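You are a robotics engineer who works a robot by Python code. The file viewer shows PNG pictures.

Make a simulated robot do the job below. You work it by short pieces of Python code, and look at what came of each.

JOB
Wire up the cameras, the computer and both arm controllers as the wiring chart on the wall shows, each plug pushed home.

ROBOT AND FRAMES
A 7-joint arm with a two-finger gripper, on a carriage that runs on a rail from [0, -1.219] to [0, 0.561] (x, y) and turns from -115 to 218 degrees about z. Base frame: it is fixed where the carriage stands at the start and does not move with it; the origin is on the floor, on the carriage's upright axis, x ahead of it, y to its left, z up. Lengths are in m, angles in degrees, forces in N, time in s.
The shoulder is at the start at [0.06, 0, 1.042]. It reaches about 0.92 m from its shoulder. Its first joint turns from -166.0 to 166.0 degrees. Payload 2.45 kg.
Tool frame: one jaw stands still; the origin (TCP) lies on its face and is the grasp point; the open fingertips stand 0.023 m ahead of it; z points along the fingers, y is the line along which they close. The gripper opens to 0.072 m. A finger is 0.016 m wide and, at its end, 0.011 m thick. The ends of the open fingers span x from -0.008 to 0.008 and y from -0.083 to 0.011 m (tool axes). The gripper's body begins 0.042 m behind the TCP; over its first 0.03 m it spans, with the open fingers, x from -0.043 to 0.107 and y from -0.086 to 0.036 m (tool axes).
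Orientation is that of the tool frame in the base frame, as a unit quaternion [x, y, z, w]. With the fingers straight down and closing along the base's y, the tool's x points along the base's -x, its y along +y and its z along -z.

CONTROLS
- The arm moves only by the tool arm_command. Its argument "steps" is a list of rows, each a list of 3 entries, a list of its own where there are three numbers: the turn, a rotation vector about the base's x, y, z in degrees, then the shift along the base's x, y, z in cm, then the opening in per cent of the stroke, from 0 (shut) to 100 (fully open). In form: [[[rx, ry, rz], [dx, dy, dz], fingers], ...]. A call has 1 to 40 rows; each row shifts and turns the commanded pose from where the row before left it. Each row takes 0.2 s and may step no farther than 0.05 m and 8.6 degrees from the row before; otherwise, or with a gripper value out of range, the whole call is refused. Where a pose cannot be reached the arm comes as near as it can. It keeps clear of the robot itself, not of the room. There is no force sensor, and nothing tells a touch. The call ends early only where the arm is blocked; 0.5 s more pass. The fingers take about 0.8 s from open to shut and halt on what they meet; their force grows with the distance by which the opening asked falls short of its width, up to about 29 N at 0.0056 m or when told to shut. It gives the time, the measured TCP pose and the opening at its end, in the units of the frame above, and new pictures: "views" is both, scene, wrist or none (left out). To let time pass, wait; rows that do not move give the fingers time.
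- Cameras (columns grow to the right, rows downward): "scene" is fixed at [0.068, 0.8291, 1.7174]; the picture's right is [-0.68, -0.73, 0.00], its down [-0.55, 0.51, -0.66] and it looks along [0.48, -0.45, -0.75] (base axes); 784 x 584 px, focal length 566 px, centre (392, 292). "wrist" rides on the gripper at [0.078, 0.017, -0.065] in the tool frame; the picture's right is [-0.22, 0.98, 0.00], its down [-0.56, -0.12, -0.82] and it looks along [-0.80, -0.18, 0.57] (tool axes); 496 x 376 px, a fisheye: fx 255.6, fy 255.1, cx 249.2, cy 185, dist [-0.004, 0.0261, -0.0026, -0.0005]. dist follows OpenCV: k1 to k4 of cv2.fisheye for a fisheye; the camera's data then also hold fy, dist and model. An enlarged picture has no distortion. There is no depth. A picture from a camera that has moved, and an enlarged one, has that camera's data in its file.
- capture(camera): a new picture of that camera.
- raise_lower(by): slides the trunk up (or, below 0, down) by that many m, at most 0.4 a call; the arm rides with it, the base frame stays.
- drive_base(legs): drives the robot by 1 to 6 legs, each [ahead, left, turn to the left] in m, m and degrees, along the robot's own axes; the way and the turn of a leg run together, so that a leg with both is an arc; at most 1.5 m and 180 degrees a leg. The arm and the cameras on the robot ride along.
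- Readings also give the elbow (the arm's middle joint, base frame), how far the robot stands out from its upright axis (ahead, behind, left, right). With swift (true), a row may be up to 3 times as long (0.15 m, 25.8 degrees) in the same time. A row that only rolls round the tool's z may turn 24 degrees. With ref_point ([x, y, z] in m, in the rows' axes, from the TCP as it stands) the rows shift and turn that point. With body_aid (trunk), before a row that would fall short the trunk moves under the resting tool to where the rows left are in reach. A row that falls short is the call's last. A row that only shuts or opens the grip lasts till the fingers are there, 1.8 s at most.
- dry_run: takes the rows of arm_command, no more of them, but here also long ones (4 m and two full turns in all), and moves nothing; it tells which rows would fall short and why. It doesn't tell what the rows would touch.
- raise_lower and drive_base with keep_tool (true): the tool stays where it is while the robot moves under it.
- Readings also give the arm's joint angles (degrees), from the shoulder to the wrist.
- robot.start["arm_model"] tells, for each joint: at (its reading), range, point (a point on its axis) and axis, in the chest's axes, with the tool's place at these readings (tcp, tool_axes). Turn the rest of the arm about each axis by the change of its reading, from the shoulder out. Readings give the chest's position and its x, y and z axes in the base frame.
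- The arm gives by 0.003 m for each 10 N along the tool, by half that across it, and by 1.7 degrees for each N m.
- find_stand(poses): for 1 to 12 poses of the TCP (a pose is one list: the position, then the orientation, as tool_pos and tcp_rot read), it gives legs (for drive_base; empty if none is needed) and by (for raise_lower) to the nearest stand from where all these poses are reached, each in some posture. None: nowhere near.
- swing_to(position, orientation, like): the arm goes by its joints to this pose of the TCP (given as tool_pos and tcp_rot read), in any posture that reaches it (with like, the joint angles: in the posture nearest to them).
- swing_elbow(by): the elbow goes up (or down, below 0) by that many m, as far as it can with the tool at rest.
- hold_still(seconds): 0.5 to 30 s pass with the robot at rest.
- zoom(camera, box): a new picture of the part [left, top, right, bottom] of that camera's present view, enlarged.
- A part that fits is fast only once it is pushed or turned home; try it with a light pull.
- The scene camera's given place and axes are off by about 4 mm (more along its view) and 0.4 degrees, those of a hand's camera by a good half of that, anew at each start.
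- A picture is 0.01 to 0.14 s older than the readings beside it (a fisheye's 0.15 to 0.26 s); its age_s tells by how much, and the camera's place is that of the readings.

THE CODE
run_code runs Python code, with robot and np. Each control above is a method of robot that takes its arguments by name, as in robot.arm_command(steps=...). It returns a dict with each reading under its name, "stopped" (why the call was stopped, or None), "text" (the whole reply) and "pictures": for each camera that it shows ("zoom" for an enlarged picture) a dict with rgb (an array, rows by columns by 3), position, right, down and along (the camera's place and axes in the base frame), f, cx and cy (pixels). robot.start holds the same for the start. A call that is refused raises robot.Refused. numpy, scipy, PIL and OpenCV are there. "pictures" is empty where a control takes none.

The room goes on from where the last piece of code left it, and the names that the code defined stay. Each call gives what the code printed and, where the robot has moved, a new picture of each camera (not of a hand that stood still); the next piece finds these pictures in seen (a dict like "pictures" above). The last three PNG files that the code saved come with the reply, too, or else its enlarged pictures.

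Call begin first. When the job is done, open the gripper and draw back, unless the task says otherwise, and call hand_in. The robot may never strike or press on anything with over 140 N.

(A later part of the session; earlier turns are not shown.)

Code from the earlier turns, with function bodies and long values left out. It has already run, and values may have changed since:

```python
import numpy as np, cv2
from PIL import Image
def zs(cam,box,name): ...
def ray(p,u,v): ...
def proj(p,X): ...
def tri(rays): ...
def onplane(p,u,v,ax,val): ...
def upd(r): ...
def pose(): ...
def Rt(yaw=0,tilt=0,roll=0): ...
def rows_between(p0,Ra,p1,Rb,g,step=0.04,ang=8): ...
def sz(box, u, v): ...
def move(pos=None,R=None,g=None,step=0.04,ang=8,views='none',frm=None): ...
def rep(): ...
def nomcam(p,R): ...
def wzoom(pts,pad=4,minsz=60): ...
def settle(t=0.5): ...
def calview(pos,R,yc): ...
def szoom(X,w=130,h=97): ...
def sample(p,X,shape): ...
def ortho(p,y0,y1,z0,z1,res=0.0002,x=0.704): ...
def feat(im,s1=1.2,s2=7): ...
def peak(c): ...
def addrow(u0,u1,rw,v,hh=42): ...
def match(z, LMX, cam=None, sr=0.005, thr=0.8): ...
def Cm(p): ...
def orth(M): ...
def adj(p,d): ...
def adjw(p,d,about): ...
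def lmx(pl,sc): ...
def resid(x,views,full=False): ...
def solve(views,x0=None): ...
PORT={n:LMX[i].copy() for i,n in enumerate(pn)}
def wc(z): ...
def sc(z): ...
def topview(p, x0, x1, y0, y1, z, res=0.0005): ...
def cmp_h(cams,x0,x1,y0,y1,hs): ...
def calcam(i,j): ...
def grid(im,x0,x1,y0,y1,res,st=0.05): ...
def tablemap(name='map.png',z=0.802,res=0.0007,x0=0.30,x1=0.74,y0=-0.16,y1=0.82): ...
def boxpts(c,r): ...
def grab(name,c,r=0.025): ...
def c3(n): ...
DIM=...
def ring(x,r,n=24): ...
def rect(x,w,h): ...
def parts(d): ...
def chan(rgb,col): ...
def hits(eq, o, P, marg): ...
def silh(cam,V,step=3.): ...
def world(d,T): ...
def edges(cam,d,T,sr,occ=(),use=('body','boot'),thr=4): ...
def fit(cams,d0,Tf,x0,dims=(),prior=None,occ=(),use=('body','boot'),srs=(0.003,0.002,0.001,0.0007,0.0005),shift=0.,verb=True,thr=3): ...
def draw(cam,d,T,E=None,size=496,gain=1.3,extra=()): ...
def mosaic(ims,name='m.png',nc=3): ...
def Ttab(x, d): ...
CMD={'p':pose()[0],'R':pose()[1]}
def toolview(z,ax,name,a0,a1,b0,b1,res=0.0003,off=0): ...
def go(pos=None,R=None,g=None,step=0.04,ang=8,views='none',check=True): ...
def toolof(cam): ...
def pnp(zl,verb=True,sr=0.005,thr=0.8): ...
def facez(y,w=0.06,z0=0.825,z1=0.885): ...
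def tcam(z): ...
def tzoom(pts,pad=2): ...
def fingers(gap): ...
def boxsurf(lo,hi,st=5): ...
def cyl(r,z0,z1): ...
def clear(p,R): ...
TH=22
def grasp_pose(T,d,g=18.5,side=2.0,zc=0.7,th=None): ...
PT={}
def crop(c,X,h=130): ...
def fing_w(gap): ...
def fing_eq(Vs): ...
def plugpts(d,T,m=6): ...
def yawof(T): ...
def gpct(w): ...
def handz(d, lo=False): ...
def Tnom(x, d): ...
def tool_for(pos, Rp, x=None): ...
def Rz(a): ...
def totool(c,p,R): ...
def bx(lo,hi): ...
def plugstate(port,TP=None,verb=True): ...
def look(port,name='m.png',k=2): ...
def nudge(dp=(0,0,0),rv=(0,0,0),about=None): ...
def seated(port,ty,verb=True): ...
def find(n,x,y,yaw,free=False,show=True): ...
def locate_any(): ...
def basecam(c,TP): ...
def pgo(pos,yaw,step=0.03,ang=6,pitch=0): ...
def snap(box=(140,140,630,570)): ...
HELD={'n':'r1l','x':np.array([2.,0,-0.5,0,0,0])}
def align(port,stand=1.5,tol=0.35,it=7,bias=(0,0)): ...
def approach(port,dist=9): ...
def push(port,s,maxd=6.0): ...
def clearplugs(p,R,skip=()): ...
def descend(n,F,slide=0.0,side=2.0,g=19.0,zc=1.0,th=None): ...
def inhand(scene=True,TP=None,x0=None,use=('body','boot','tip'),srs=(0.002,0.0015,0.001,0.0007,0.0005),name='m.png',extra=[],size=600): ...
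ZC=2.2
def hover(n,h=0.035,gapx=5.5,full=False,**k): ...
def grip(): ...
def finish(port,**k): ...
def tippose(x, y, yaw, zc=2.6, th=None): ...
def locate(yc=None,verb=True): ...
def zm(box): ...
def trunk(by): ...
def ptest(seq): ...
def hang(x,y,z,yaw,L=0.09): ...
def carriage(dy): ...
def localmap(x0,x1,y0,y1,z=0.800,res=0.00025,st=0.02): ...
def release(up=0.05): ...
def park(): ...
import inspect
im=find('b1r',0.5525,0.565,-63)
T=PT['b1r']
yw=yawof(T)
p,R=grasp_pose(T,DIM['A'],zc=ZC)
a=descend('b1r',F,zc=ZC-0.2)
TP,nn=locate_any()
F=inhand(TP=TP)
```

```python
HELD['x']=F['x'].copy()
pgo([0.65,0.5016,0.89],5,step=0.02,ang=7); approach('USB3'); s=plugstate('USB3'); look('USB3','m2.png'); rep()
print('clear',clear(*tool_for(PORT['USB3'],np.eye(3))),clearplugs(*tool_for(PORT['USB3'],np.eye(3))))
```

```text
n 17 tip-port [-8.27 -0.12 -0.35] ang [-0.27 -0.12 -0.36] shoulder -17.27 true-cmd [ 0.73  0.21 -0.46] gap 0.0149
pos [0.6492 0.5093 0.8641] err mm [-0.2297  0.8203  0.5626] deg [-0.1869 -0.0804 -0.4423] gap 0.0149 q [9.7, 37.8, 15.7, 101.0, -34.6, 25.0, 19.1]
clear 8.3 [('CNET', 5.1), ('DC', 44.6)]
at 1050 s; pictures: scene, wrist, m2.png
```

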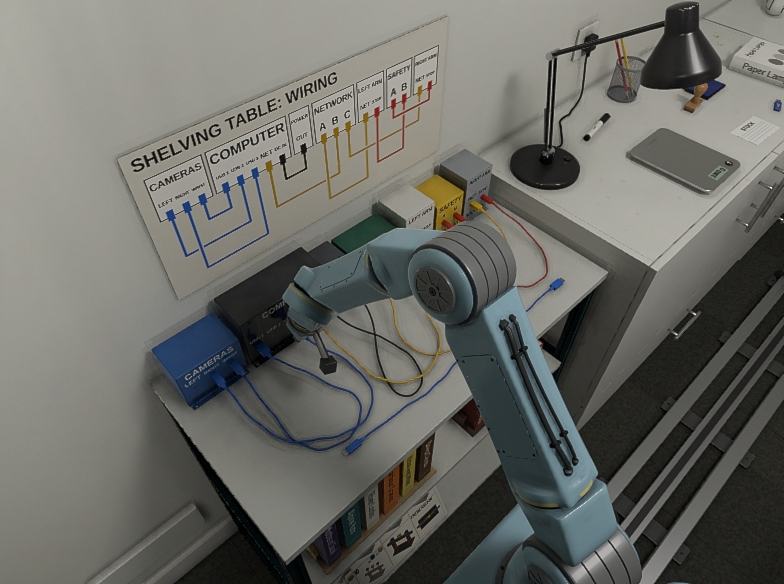

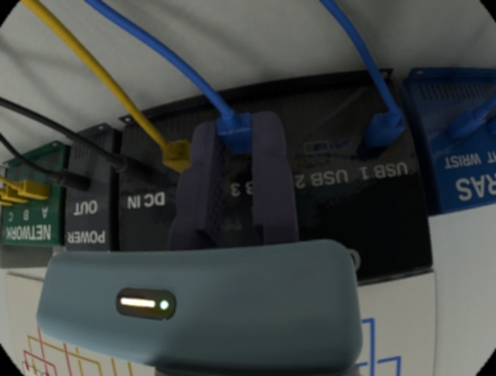

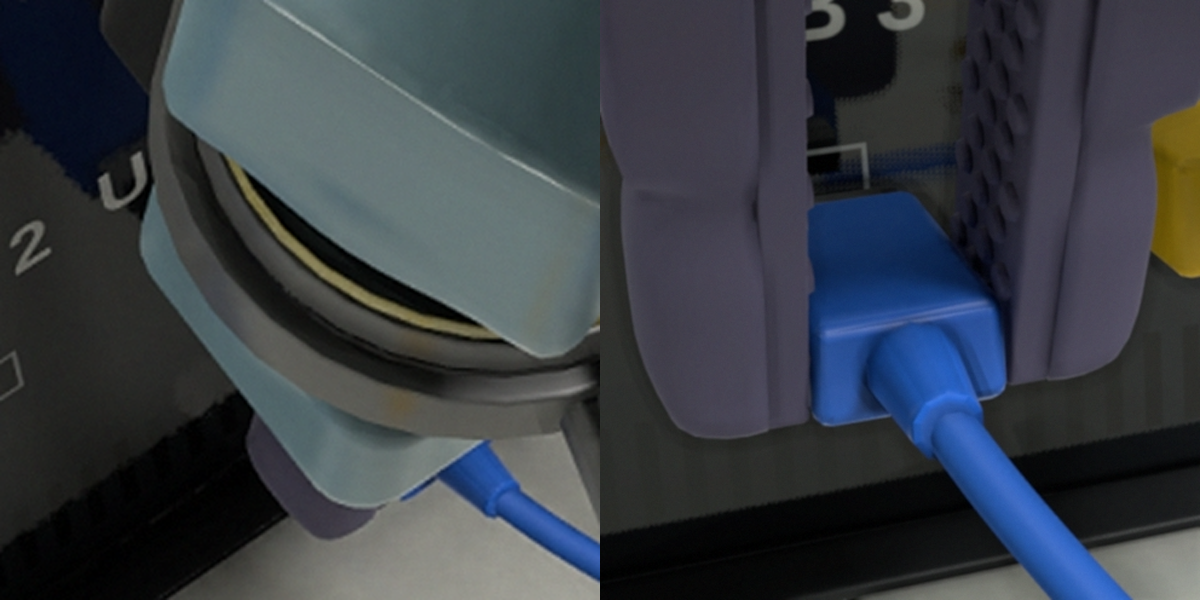

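```python
res=finish('USB3',tol=0.3,bias=(0.1,0.1)); print(res)
```

```text
clear 8.3 [('CNET', 5.1), ('DC', 44.6)]
n 17 tip-port [-8.27 -0.12 -0.35] ang [-0.27 -0.12 -0.36] shoulder -17.27 true-cmd [ 0.73  0.21 -0.46] gap 0.0149
n 17 tip-port [-3.17  0.16  0.09] ang [-0.26 -0.09 -0.39] shoulder -12.17 true-cmd [-0.22  0.29 -0.45] gap 0.0149
n 17 tip-port [-0.95 -0.48  0.08] ang [-0.25 -0.19 -0.38] shoulder -9.95 true-cmd [ 0.28 -0.31 -0.53] gap 0.0149
n 17 tip-port [-1.81  0.21  0.01] ang [-0.27 -0.14 -0.38] shoulder -10.81 true-cmd [-0.01 -0.08 -0.58] gap 0.0149
n 17 tip-port [-0.34  0.29  0.14] ang [-0.26 -0.11 -0.39] shoulder -9.34 true-cmd [-0.03 -0.   -0.44] gap 0.0149
n 17 tip-port [0.77 0.33 0.18] ang [-0.27 -0.12 -0.39] shoulder -8.23 true-cmd [-0.42  0.04 -0.41] gap 0.0149
n 17 tip-port [1.6  0.32 0.16] ang [-0.27  0.01 -0.41] shoulder -7.40 true-cmd [-1.04  0.05 -0.34] gap 0.0149
n 17 tip-port [2.26 0.25 0.18] ang [-0.26  0.1  -0.34] shoulder -6.74 true-cmd [-1.85 -0.07 -0.26] gap 0.0149
n 17 tip-port [3.15 0.11 0.16] ang [-0.29  0.16 -0.49] shoulder -5.85 true-cmd [-2.42 -0.11 -0.25] gap 0.0149
n 17 tip-port [4.92 0.03 0.15] ang [-0.26 -0.1  -0.64] shoulder -4.07 true-cmd [-3.54 -0.1   0.3 ] gap 0.0149
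n 16 tip-port [ 6.84 -0.15  0.18] ang [-0.25 -0.02 -0.59] shoulder -2.16 true-cmd [-2.9  -0.32  0.38] gap 0.0149
n 16 tip-port [ 7.91 -0.16  0.17] ang [-0.28  0.08 -0.68] shoulder -1.09 true-cmd [-3.08 -0.25  0.43] gap 0.0149
n 16 tip-port [ 8.9  -0.17  0.15] ang [-0.28  0.08 -0.68] shoulder -0.10 true-cmd [-3.39 -0.27  0.41] gap 0.0149
n 16 tip-port [ 8.98 -0.16  0.12] ang [-0.29  0.36 -0.73] shoulder -0.02 true-cmd [-4.49 -0.22  0.56] gap 0.0149
n 16 tip-port [ 9.02 -0.17  0.1 ] ang [-0.27  0.34 -0.67] shoulder 0.02 true-cmd [-5.77 -0.28  0.53] gap 0.0149
HOME 0.02
n 16 tip-port [ 9.01 -0.17  0.15] ang [-0.07  0.16 -0.47] shoulder 0.01 true-cmd [-0.3  -0.48 -0.23] gap 0.0149
n 16 tip-port [ 9.01 -0.17  0.15] ang [-0.07  0.16 -0.48] shoulder 0.01 true-cmd [ 0.5  -0.47 -0.23] gap 0.0149
n 16 tip-port [ 9.03 -0.18  0.15] ang [-0.08  0.28 -0.54] shoulder 0.03 true-cmd [-1.03 -0.44 -0.15] gap 0.0149
USB3 shoulder mm 0.29 [0.14 0.08] med 0.07
home
at 1073 s; pictures: scene, wrist, m2.png, map.png
```

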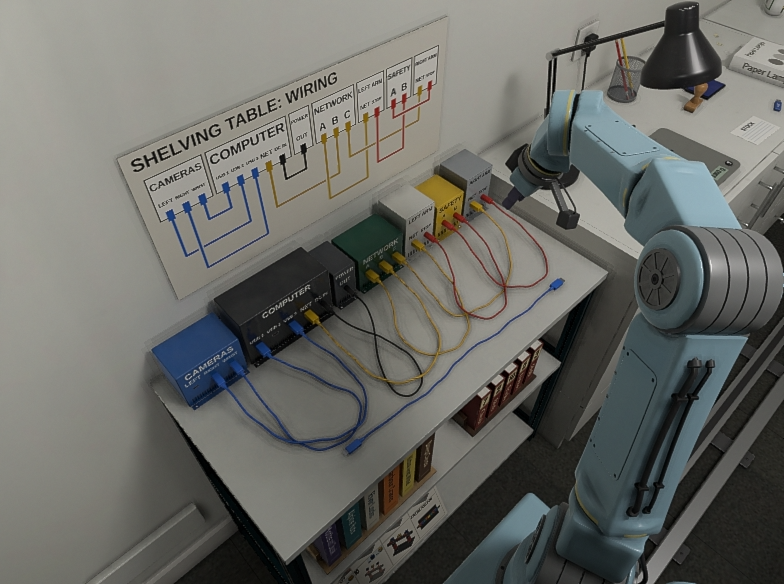

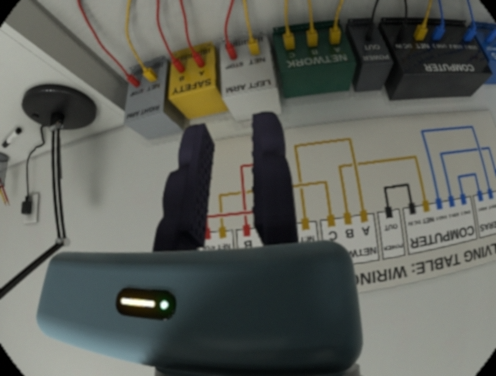

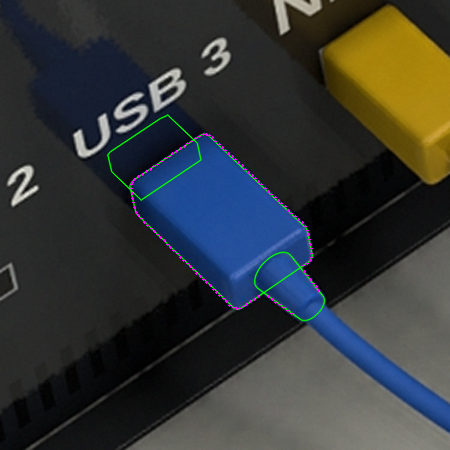

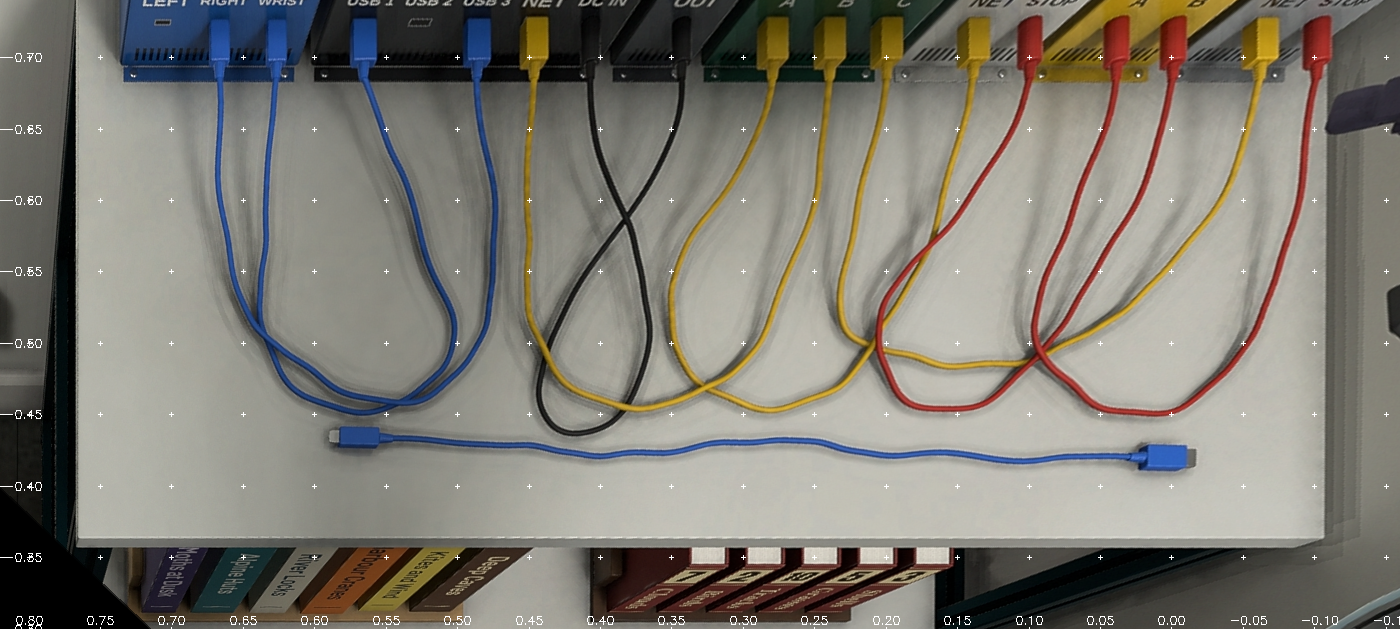

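```python
im=find('b3l',0.4346,0.583,88.7); Image.fromarray(im).save('m2.png')
T=PT['b3l']; yw=yawof(T); print(np.round(T[0],4),yw)
p,R=grasp_pose(T,DIM['C'],zc=ZC); print(clear(p,R),clearplugs(p,R))
go([0.46,0.42,1.02],Rt(45,TH)); go(np.r_[p[:2],0.92],Rt(yw,TH))
F=hover('b3l',side=3.0)
```

```text
fit n 124 med mm 0.066 x [434.65 583.19  88.5 ] sd [0.07 0.09 0.19]
[0.4346 0.5832 0.8015] 88.50130670760623
183.3 [('USB3', 147.2), ('USB1', 148.3)]
clear 184.3 [('USB3', 148.2), ('USB1', 149.3)]
pos [0.4257 0.5576 0.8598] err mm [-0.126   0.7838 -0.384 ] deg [-0.2252 -0.1829 -0.5194] gap 0.0185 q [41.1, 31.2, 50.0, 132.5, -11.3, 27.7, -87.5]
pnp n 7 med 0.046 corr [ 0.02 -0.52  0.33] [-0.09 -0.07  0.03]
true-cmd [1.95 0.51 0.03]
fit n 202 med mm 0.237 x [435.61 582.85  87.4    0.73  -2.42  -0.31] sd [0.08 0.13 0.35 0.13 0.76 0.8 ]
scene est [434.6 583.2 801.5] 88.5
at 1077 s; pictures: scene, wrist, m2.png, m.png
```

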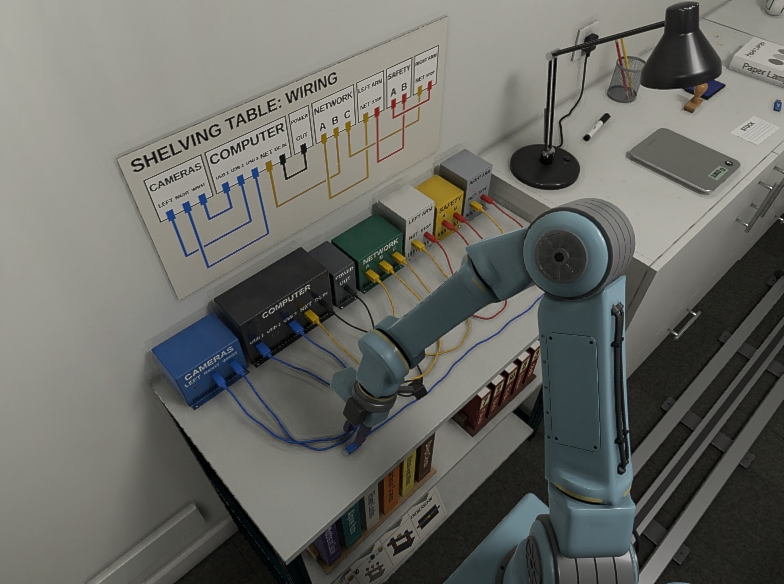

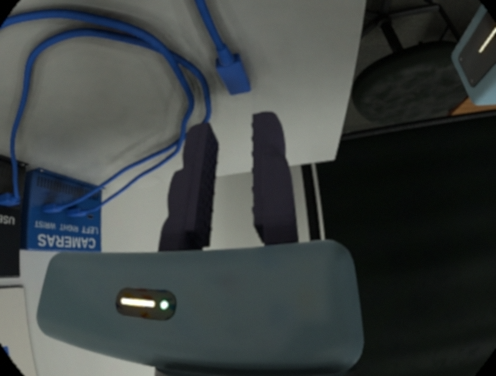

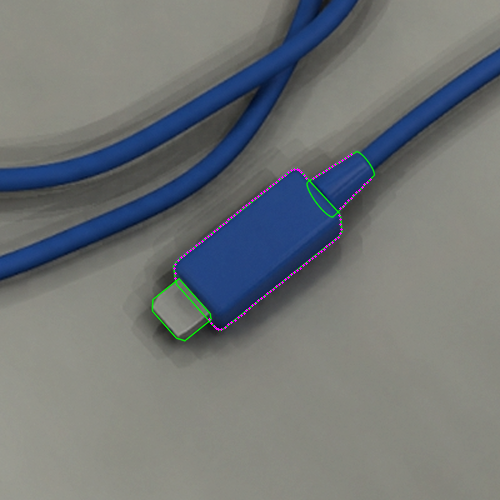

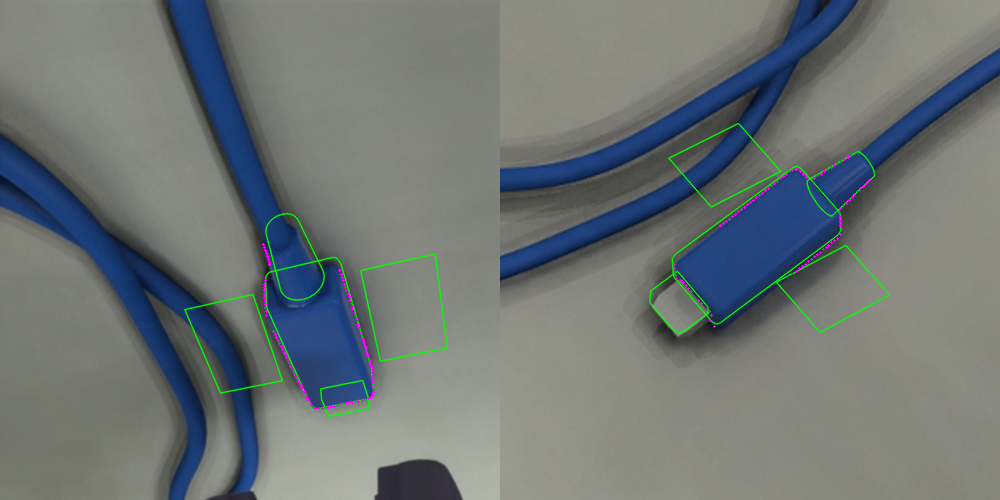

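```python
F['T']=(np.array([0.4354,0.583,0.8015]),PT['b3l'][1])
a=descend('b3l',F,slide=-0.04,side=2.8,zc=ZC-0.2); Image.fromarray(a).save('m2.png')
mosaic([zm([300,400,400,475])],'m.png')
```

```text
pos [0.4253 0.5556 0.8256] err mm [ 1.0971 -1.1632  1.016 ] deg [-0.3192 -0.1175 -0.4233] gap 0.0185 q [37.1, 35.4, 44.7, 133.7, -13.0, 21.0, -84.8]
at 1083 s; pictures: scene, wrist, m2.png, m.png
```

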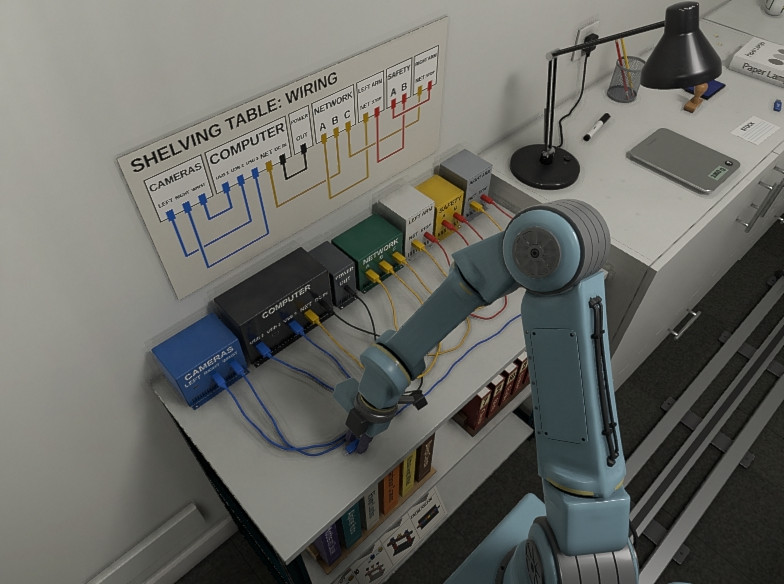

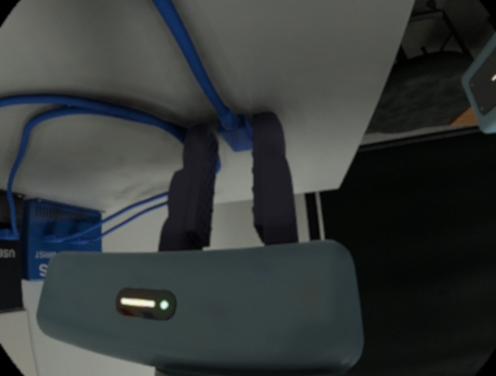

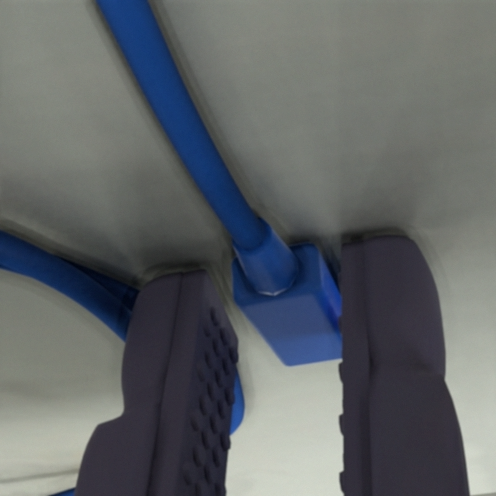

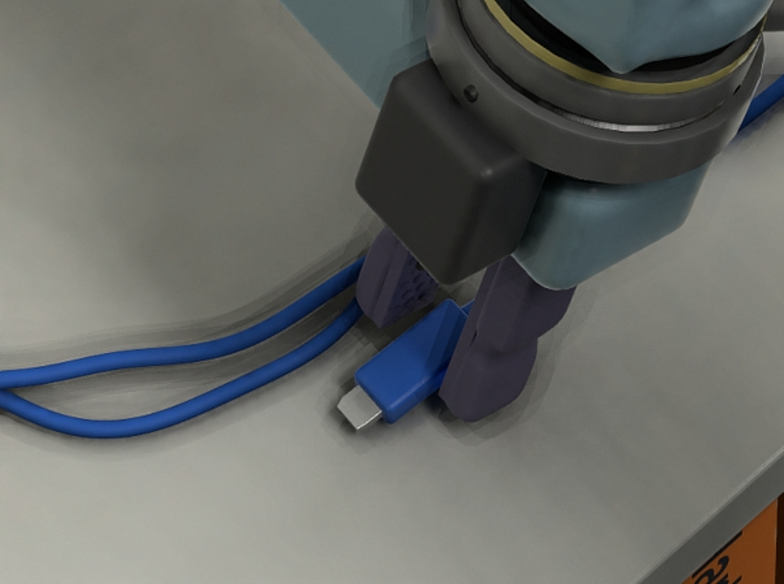

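```python
grip(); go(CMD['p']+[0,0,0.03],step=0.015); rep()
pgo([0.41,0.66,0.89],92,step=0.02); pgo([0.405,0.83,0.99],90,step=0.02); settle(); rep(); tablemap()
```

```text
gap 0.0121 W 12.7
pos [0.4234 0.5573 0.8535] err mm [-0.8029  0.6368 -1.084 ] deg [-0.3192 -0.1175 -0.4233] gap 0.0121 q [40.7, 32.0, 49.3, 132.9, -12.1, 26.4, -86.6]
pos [0.399  0.8036 1.0133] err mm [0.25   0.2252 0.416 ] deg [-0.079  -0.1922 -0.2849] gap 0.0121 q [9.7, 18.7, 55.1, 112.6, -11.5, 47.9, -61.2]
at 1089 s; pictures: scene, wrist, map.png
```

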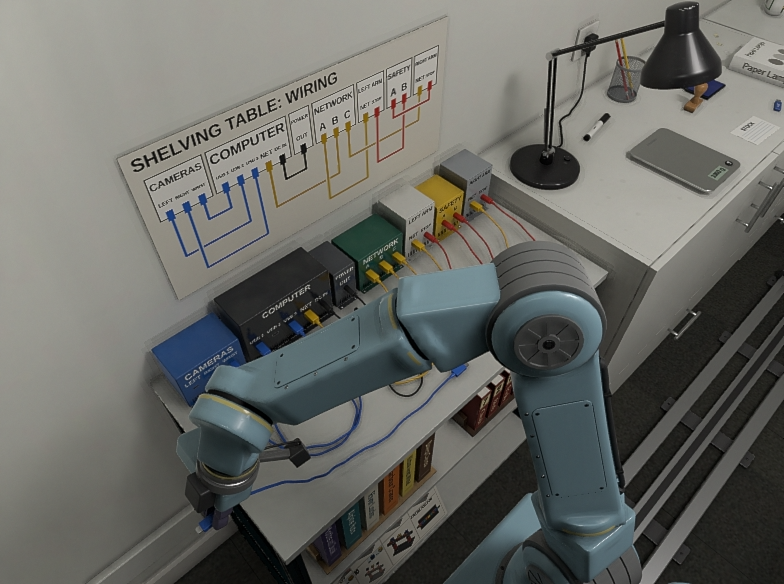

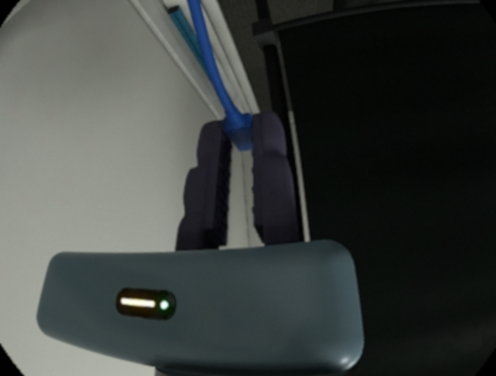

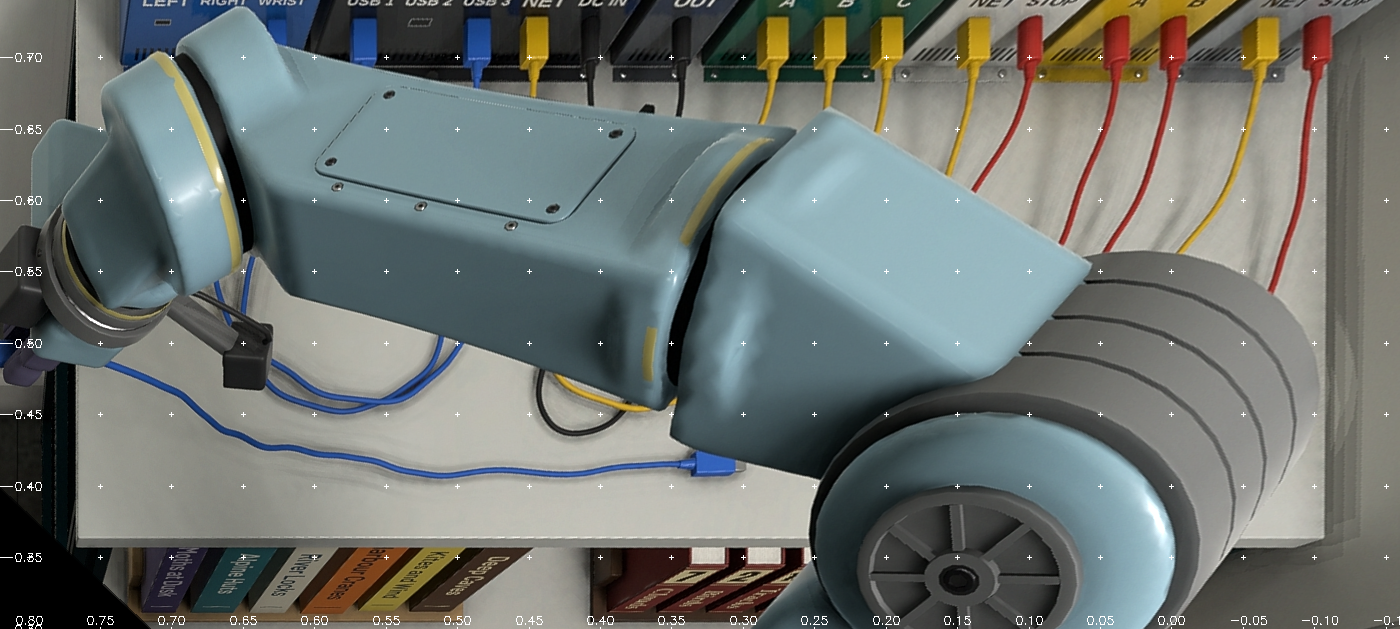

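```python
pgo([0.52,0.77,0.96],75,step=0.025); pgo([0.62,0.69,0.885],62,step=0.02); settle(); rep()
TP,nn=locate_any(); print(nn,np.round((TP[0]-CMD['p'])*1000,2))
F=inhand(TP=TP)
```

```text
pos [0.6031 0.6714 0.9071] err mm [ 1.2187  1.4743 -1.184 ] deg [-0.2135  0.0104 -0.5306] gap 0.0121 q [10.7, 37.5, 34.3, 98.5, -18.0, 39.3, -50.9]
pnp n 13 med 0.048 corr [-0.39 -0.4   0.64] [-0.13 -0.08  0.02]
13 [ 0.72 -0.57 -0.28]
fit n 146 med mm 0.128 x [ 1.78  0.76 -1.    0.29 -0.13 -0.15] sd [0.06 0.1  0.12 0.23 0.32 0.47]
at 1094 s; pictures: scene, wrist, m.png
```

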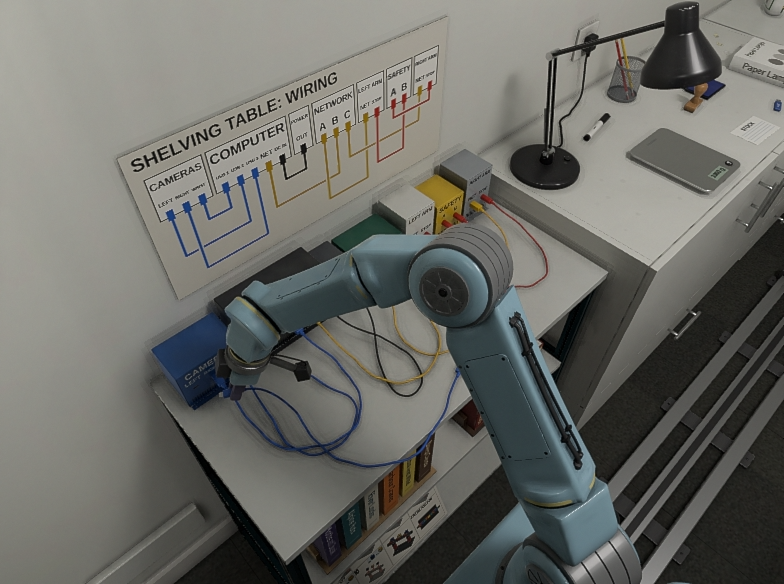

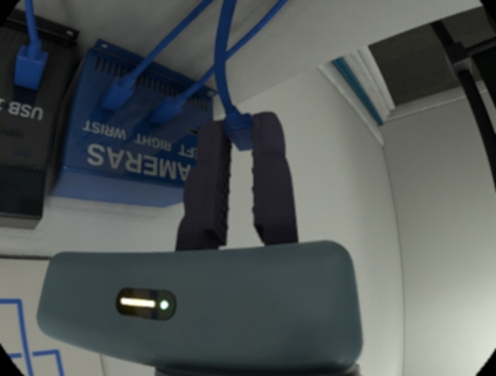

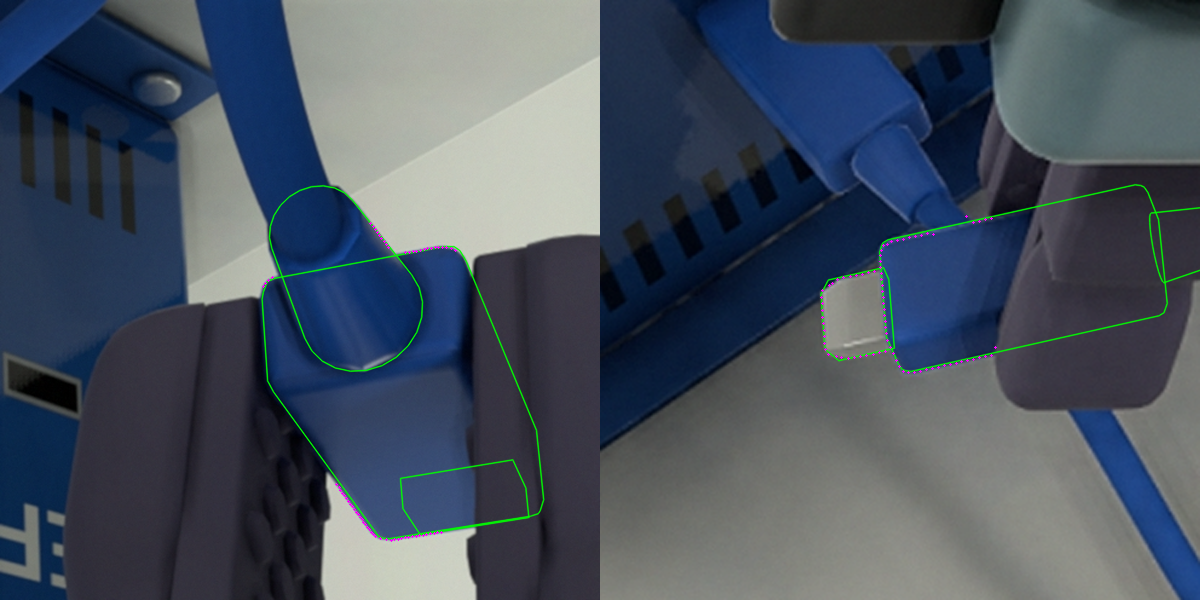

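```python
HELD['x']=F['x'].copy()
pgo([0.64,0.7114,0.89],5,step=0.02,ang=7); approach('LEFT'); s=plugstate('LEFT'); look('LEFT','m2.png'); rep()
print('clear',clear(*tool_for(PORT['LEFT'],np.eye(3))),clearplugs(*tool_for(PORT['LEFT'],np.eye(3))))
```

```text
n 8 tip-port [-8.51 -0.7  -0.97] ang [-0.29  0.07 -0.54] shoulder -15.21 true-cmd [ 0.58 -0.26 -0.95] gap 0.0121
pos [0.6523 0.7177 0.8642] err mm [ 0.3353  0.6844 -1.311 ] deg [-0.2391  0.0793 -0.4283] gap 0.0121 q [-27.7, 42.4, -7.7, 89.6, -15.6, 32.9, 20.7]
clear 30.6 [('RIGHT', 4.2), ('WRIST', 42.3)]
at 1099 s; pictures: scene, wrist, m2.png
```

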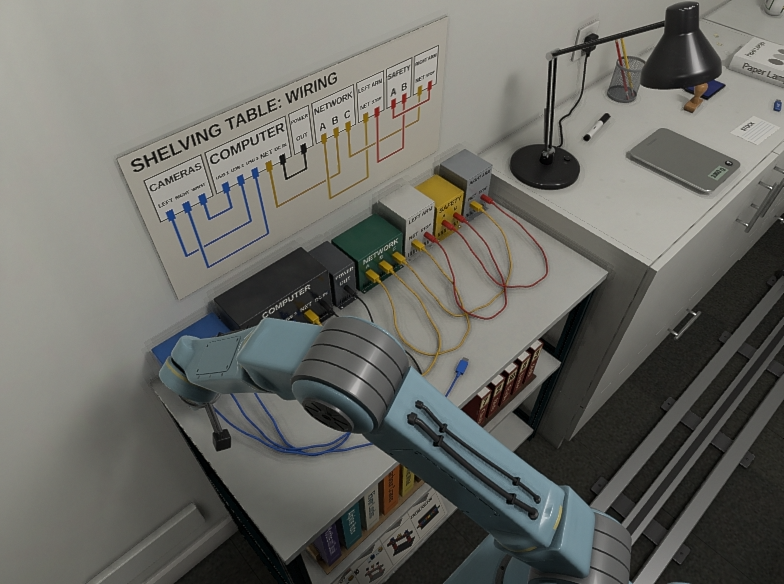

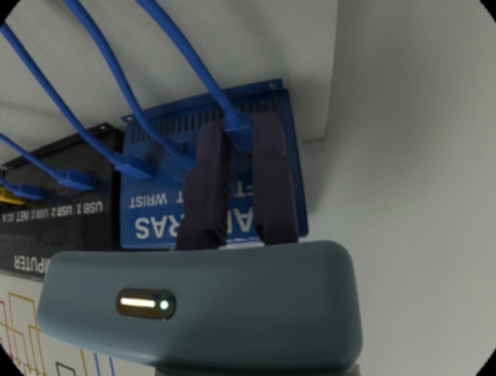

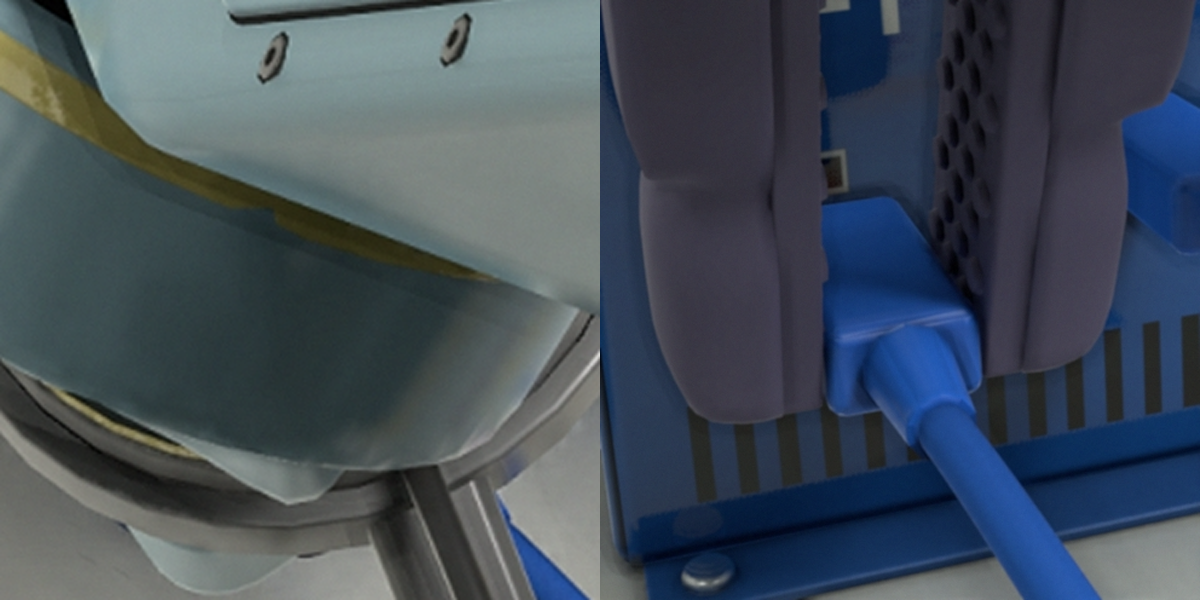

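```python
res=finish('LEFT',tol=0.35,bias=(0.3,0.5)); print(res)
```

```text
clear 30.6 [('RIGHT', 4.2), ('WRIST', 42.3)]
n 8 tip-port [-8.51 -0.7  -0.97] ang [-0.29  0.07 -0.54] shoulder -15.21 true-cmd [ 0.58 -0.26 -0.95] gap 0.0121
n 9 tip-port [-1.81  0.29  0.31] ang [-0.31  0.07 -0.07] shoulder -8.51 true-cmd [ 0.97 -0.22 -1.15] gap 0.0121
n 10 tip-port [-0.57  0.12  0.31] ang [-0.3   0.12 -0.04] shoulder -7.27 true-cmd [ 0.73 -0.42 -1.12] gap 0.0121
n 10 tip-port [0.12 0.33 0.4 ] ang [-0.28  0.31 -0.  ] shoulder -6.58 true-cmd [-0.01 -0.23 -0.91] gap 0.0121
n 10 tip-port [1.37 0.16 0.2 ] ang [-0.3   0.37 -0.17] shoulder -5.33 true-cmd [-0.22 -0.3  -1.08] gap 0.0121
n 10 tip-port [1.82 0.14 0.24] ang [-0.26  0.31 -0.12] shoulder -4.88 true-cmd [-1.3  -0.36 -1.07] gap 0.0121
RIM
rim
at 1105 s; pictures: scene, wrist, m2.png
```

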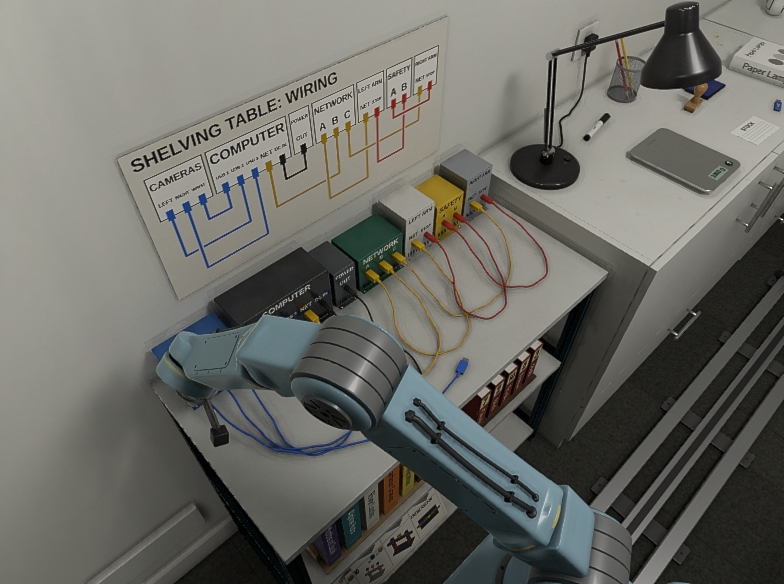

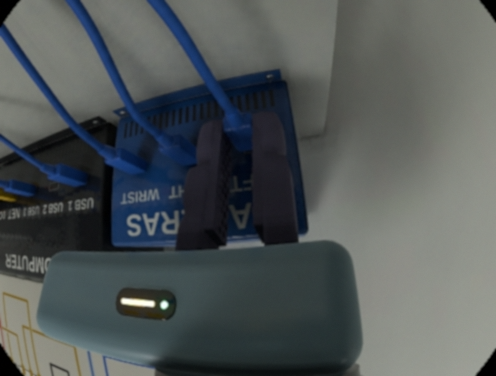

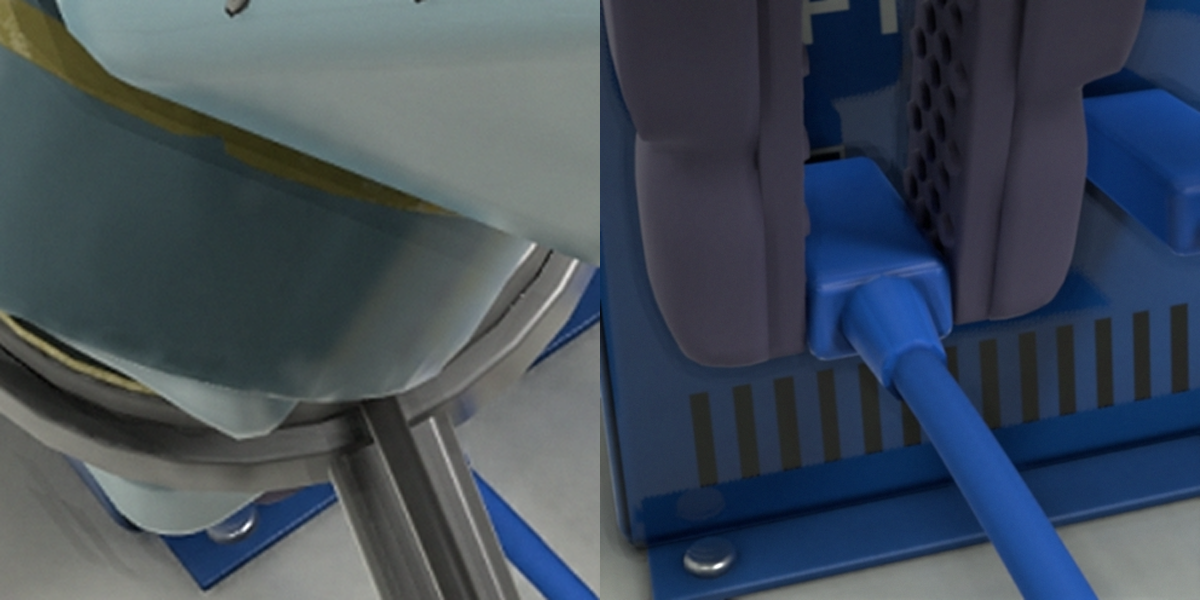

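```python
src=inspect.getsource(push).replace("s['e'][0]<2.0 and f>2.2","s['e'][0]<1.0 and f>2.2")
exec(src)
res=finish('LEFT',tol=0.35,bias=(0.2,0.35)); print(res)
```

```text
clear 30.6 [('RIGHT', 4.2), ('WRIST', 42.3)]
n 9 tip-port [-0.4  -0.4   0.37] ang [-0.26  0.02 -0.03] shoulder -7.10 true-cmd [ 0.63 -0.96 -1.11] gap 0.0121
n 10 tip-port [-1.52  0.52  0.25] ang [-0.28 -0.03 -0.02] shoulder -8.22 true-cmd [ 0.58 -0.63 -1.24] gap 0.0121
n 10 tip-port [-0.44  0.53  0.29] ang [-0.3  0.1  0. ] shoulder -7.14 true-cmd [ 0.22 -0.63 -1.12] gap 0.0121
n 10 tip-port [0.46 0.6  0.35] ang [-0.29  0.09 -0.06] shoulder -6.24 true-cmd [-0.38 -0.53 -1.07] gap 0.0121
n 10 tip-port [0.94 0.58 0.34] ang [-0.29  0.3  -0.09] shoulder -5.76 true-cmd [-1.32 -0.53 -0.95] gap 0.0121
n 11 tip-port [1.74 0.55 0.33] ang [-0.31  0.24 -0.17] shoulder -4.96 true-cmd [-2.03 -0.51 -1.  ] gap 0.0121
n 11 tip-port [2.6  0.55 0.33] ang [-0.25  0.37 -0.13] shoulder -4.10 true-cmd [-2.62 -0.54 -0.92] gap 0.0121
n 11 tip-port [2.91 0.62 0.38] ang [-0.32  0.62 -0.18] shoulder -3.79 true-cmd [-3.71 -0.42 -0.73] gap 0.0121
n 11 tip-port [5.35 0.24 0.22] ang [-0.31  0.46 -0.17] shoulder -1.35 true-cmd [-2.83 -0.81 -0.98] gap 0.0121
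n 11 tip-port [6.35 0.51 0.42] ang [ 0.13 -0.24 -0.29] shoulder -0.35 true-cmd [-3.16 -0.65 -0.27] gap 0.0121
n 11 tip-port [6.42 0.6  0.47] ang [ 0.11  0.03 -0.32] shoulder -0.28 true-cmd [-4.28 -0.53 -0.06] gap 0.0121
n 12 tip-port [6.45 0.57 0.44] ang [ 0.1   0.33 -0.39] shoulder -0.25 true-cmd [-5.42 -0.52  0.09] gap 0.0121
HOME -0.25
n 11 tip-port [6.76 0.34 0.28] ang [-0.15  0.17 -0.07] shoulder 0.06 true-cmd [ 0.56 -0.84 -1.07] gap 0.0121
n 11 tip-port [6.78 0.39 0.35] ang [-0.15 -0.07 -0.11] shoulder 0.08 true-cmd [ 1.29 -0.75 -1.16] gap 0.0121
n 12 tip-port [6.93 0.28 0.28] ang [-0.19  0.17 -0.18] shoulder 0.23 true-cmd [-0.06 -0.81 -1.08] gap 0.0121
LEFT shoulder mm 0.02 [-0.57  0.83] med 0.16
home
at 1125 s; pictures: scene, wrist, m2.png, map.png
```

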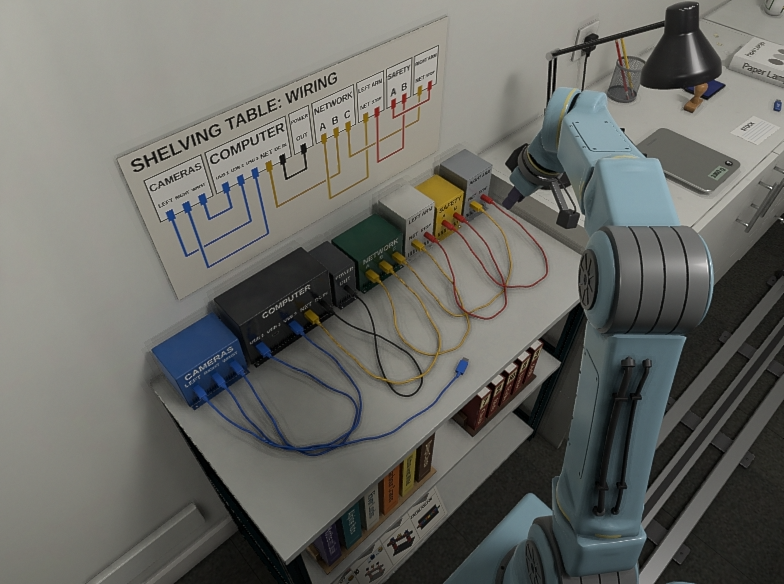

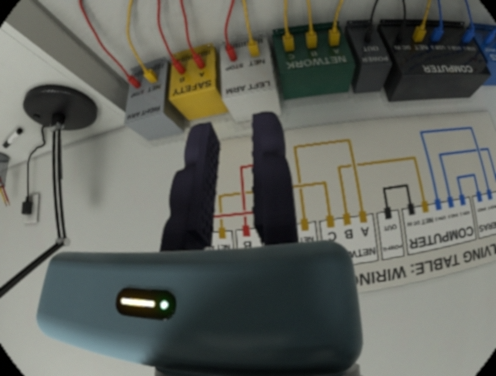

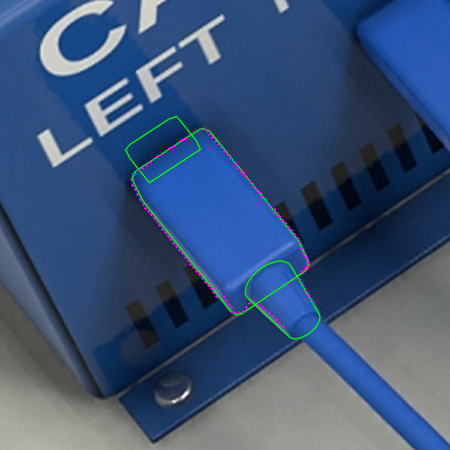

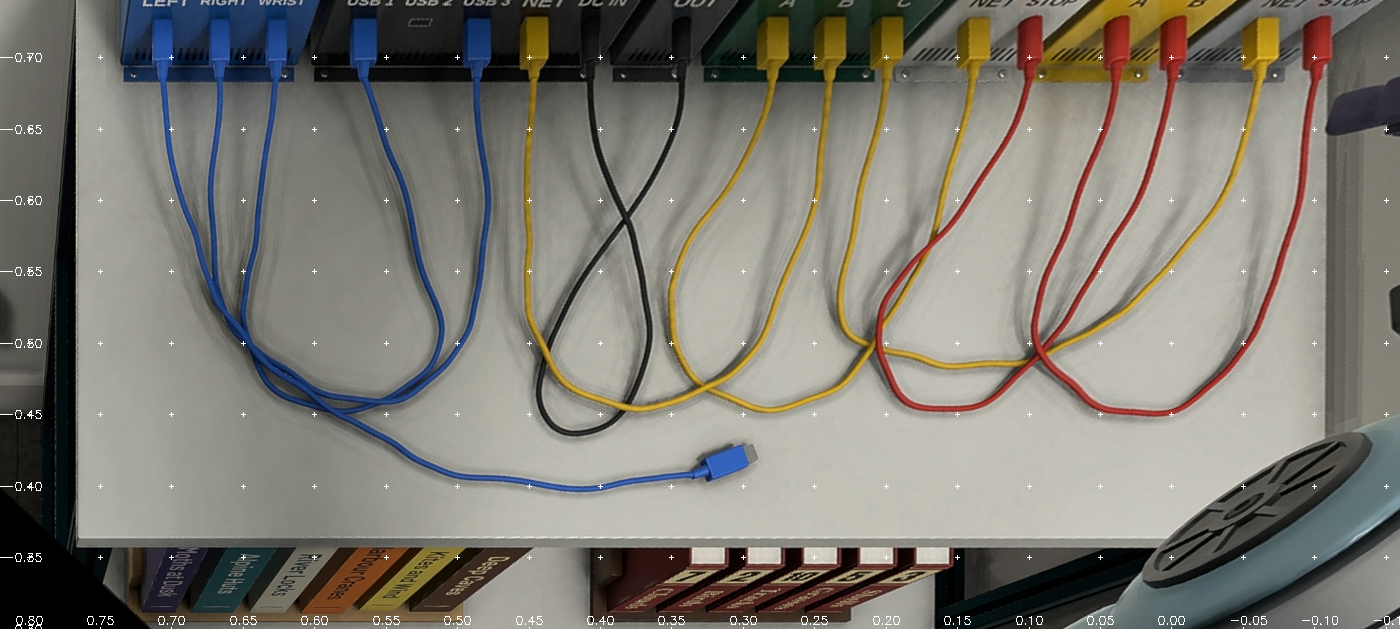

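```python
im=find('b3r',0.421,0.299,-68); Image.fromarray(im).save('m2.png')
T=PT['b3r']; yw=yawof(T); print(np.round(T[0],4),yw)
p,R=grasp_pose(T,DIM['A'],zc=ZC); print(clear(p,R),clearplugs(p,R))
go([0.45,0.28,1.02],Rt(-35,TH)); go(np.r_[p[:2],0.92],Rt(yw,TH))
F=hover('b3r',full=True)
```

```text
fit n 121 med mm 0.069 x [420.78 300.3  -69.38] sd [0.07 0.07 0.21]
[0.4208 0.3003 0.8019] -69.37986888862919
239.2 [('OUT', 204.1), ('NA', 204.9)]
clear 239.2 [('OUT', 204.1), ('NA', 204.9)]
pos [0.4225 0.3275 0.8596] err mm [ 1.2093 -0.4622 -0.184 ] deg [-0.1676 -0.0924 -0.4553] gap 0.022 q [-8.5, 25.0, -31.5, 133.9, -26.5, 12.7, 70.0]
pnp n 6 med 0.070 corr [ 0.62 -0.93  0.1 ] [ 0.07 -0.06 -0.05]
true-cmd [ 0.3   0.86 -0.72]
fit n 256 med mm 0.059 x [420.19 301.04 -69.52   1.41   0.54   0.8 ] sd [0.05 0.1  0.15 0.11 0.31 0.65]
scene est [420.8 300.3 801.9] -69.4
at 1129 s; pictures: scene, wrist, m2.png, m.png
```

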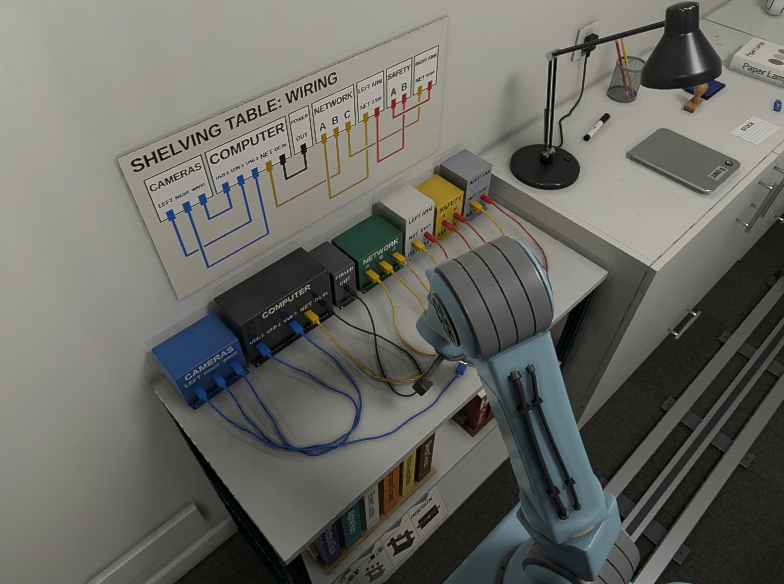

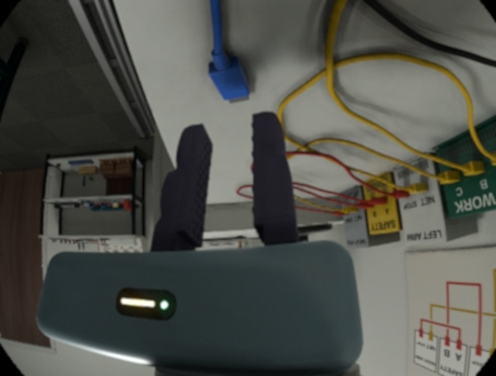

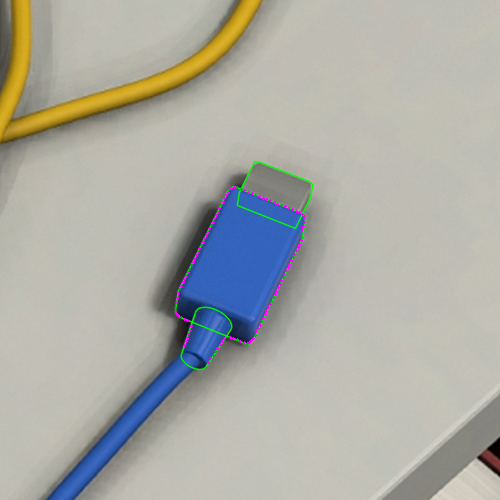

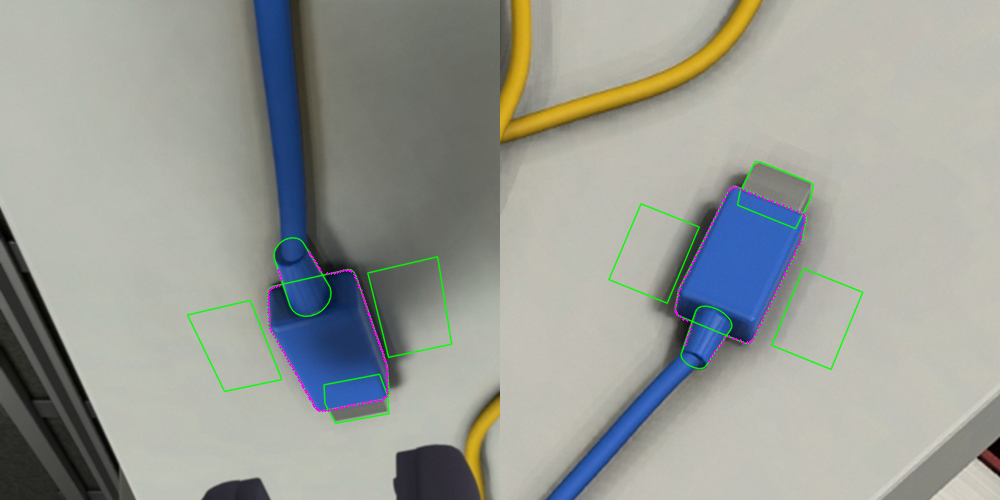

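```python
go(CMD['p']+[0,0,0.03]); carriage(-0.14)
F=hover('b3r')
F['T']=((F['T'][0]+PT['b3r'][0])/2,PT['b3r'][1])
a=descend('b3r',F,zc=ZC-0.2); Image.fromarray(a).save('m2.png')
grip(); go(CMD['p']+[0,0,0.03],step=0.015); rep()
```

```text
[-0.0029, 0.3629, 0.0] [-34.9, 19.4, -34.3, 134.9, -33.1, 28.1, 88.5] [ 2.2  1.2 -0.9] [-0.17 -0.09 -0.46]
clear 239.2 [('OUT', 204.1), ('NA', 204.9)]
pos [0.4223 0.3306 0.86  ] err mm [ 2.2093  1.7378 -1.184 ] deg [-0.1906  0.0337 -0.6423] gap 0.022 q [-34.2, 24.2, -34.1, 136.4, -31.3, 21.1, 91.8]
pnp n 6 med 0.043 corr [ 0.05 -0.33  0.49] [ 0.07 -0.11 -0.06]
true-cmd [ 2.04  2.31 -0.21]
fit n 253 med mm 0.083 x [421.4  299.05 -69.42  -0.54  -0.68   0.9 ] sd [0.07 0.14 0.15 0.12 0.31 0.57]
scene est [420.8 300.3 801.9] -69.4
pos [0.4215 0.328  0.8242] err mm [ 1.8049  1.9115 -0.384 ] deg [-0.2727 -0.0464 -0.5376] gap 0.022 q [-33.5, 30.2, -34.2, 137.8, -28.9, 13.0, 95.3]
gap 0.0148 W 15.8
pos [0.4218 0.3284 0.8547] err mm [2.1049 2.3115 0.116 ] deg [-0.1217  0.0125 -0.3755] gap 0.0148 q [-34.3, 25.0, -34.7, 136.8, -30.5, 19.7, 91.8]
at 1139 s; pictures: scene, wrist, m.png, m2.png
```

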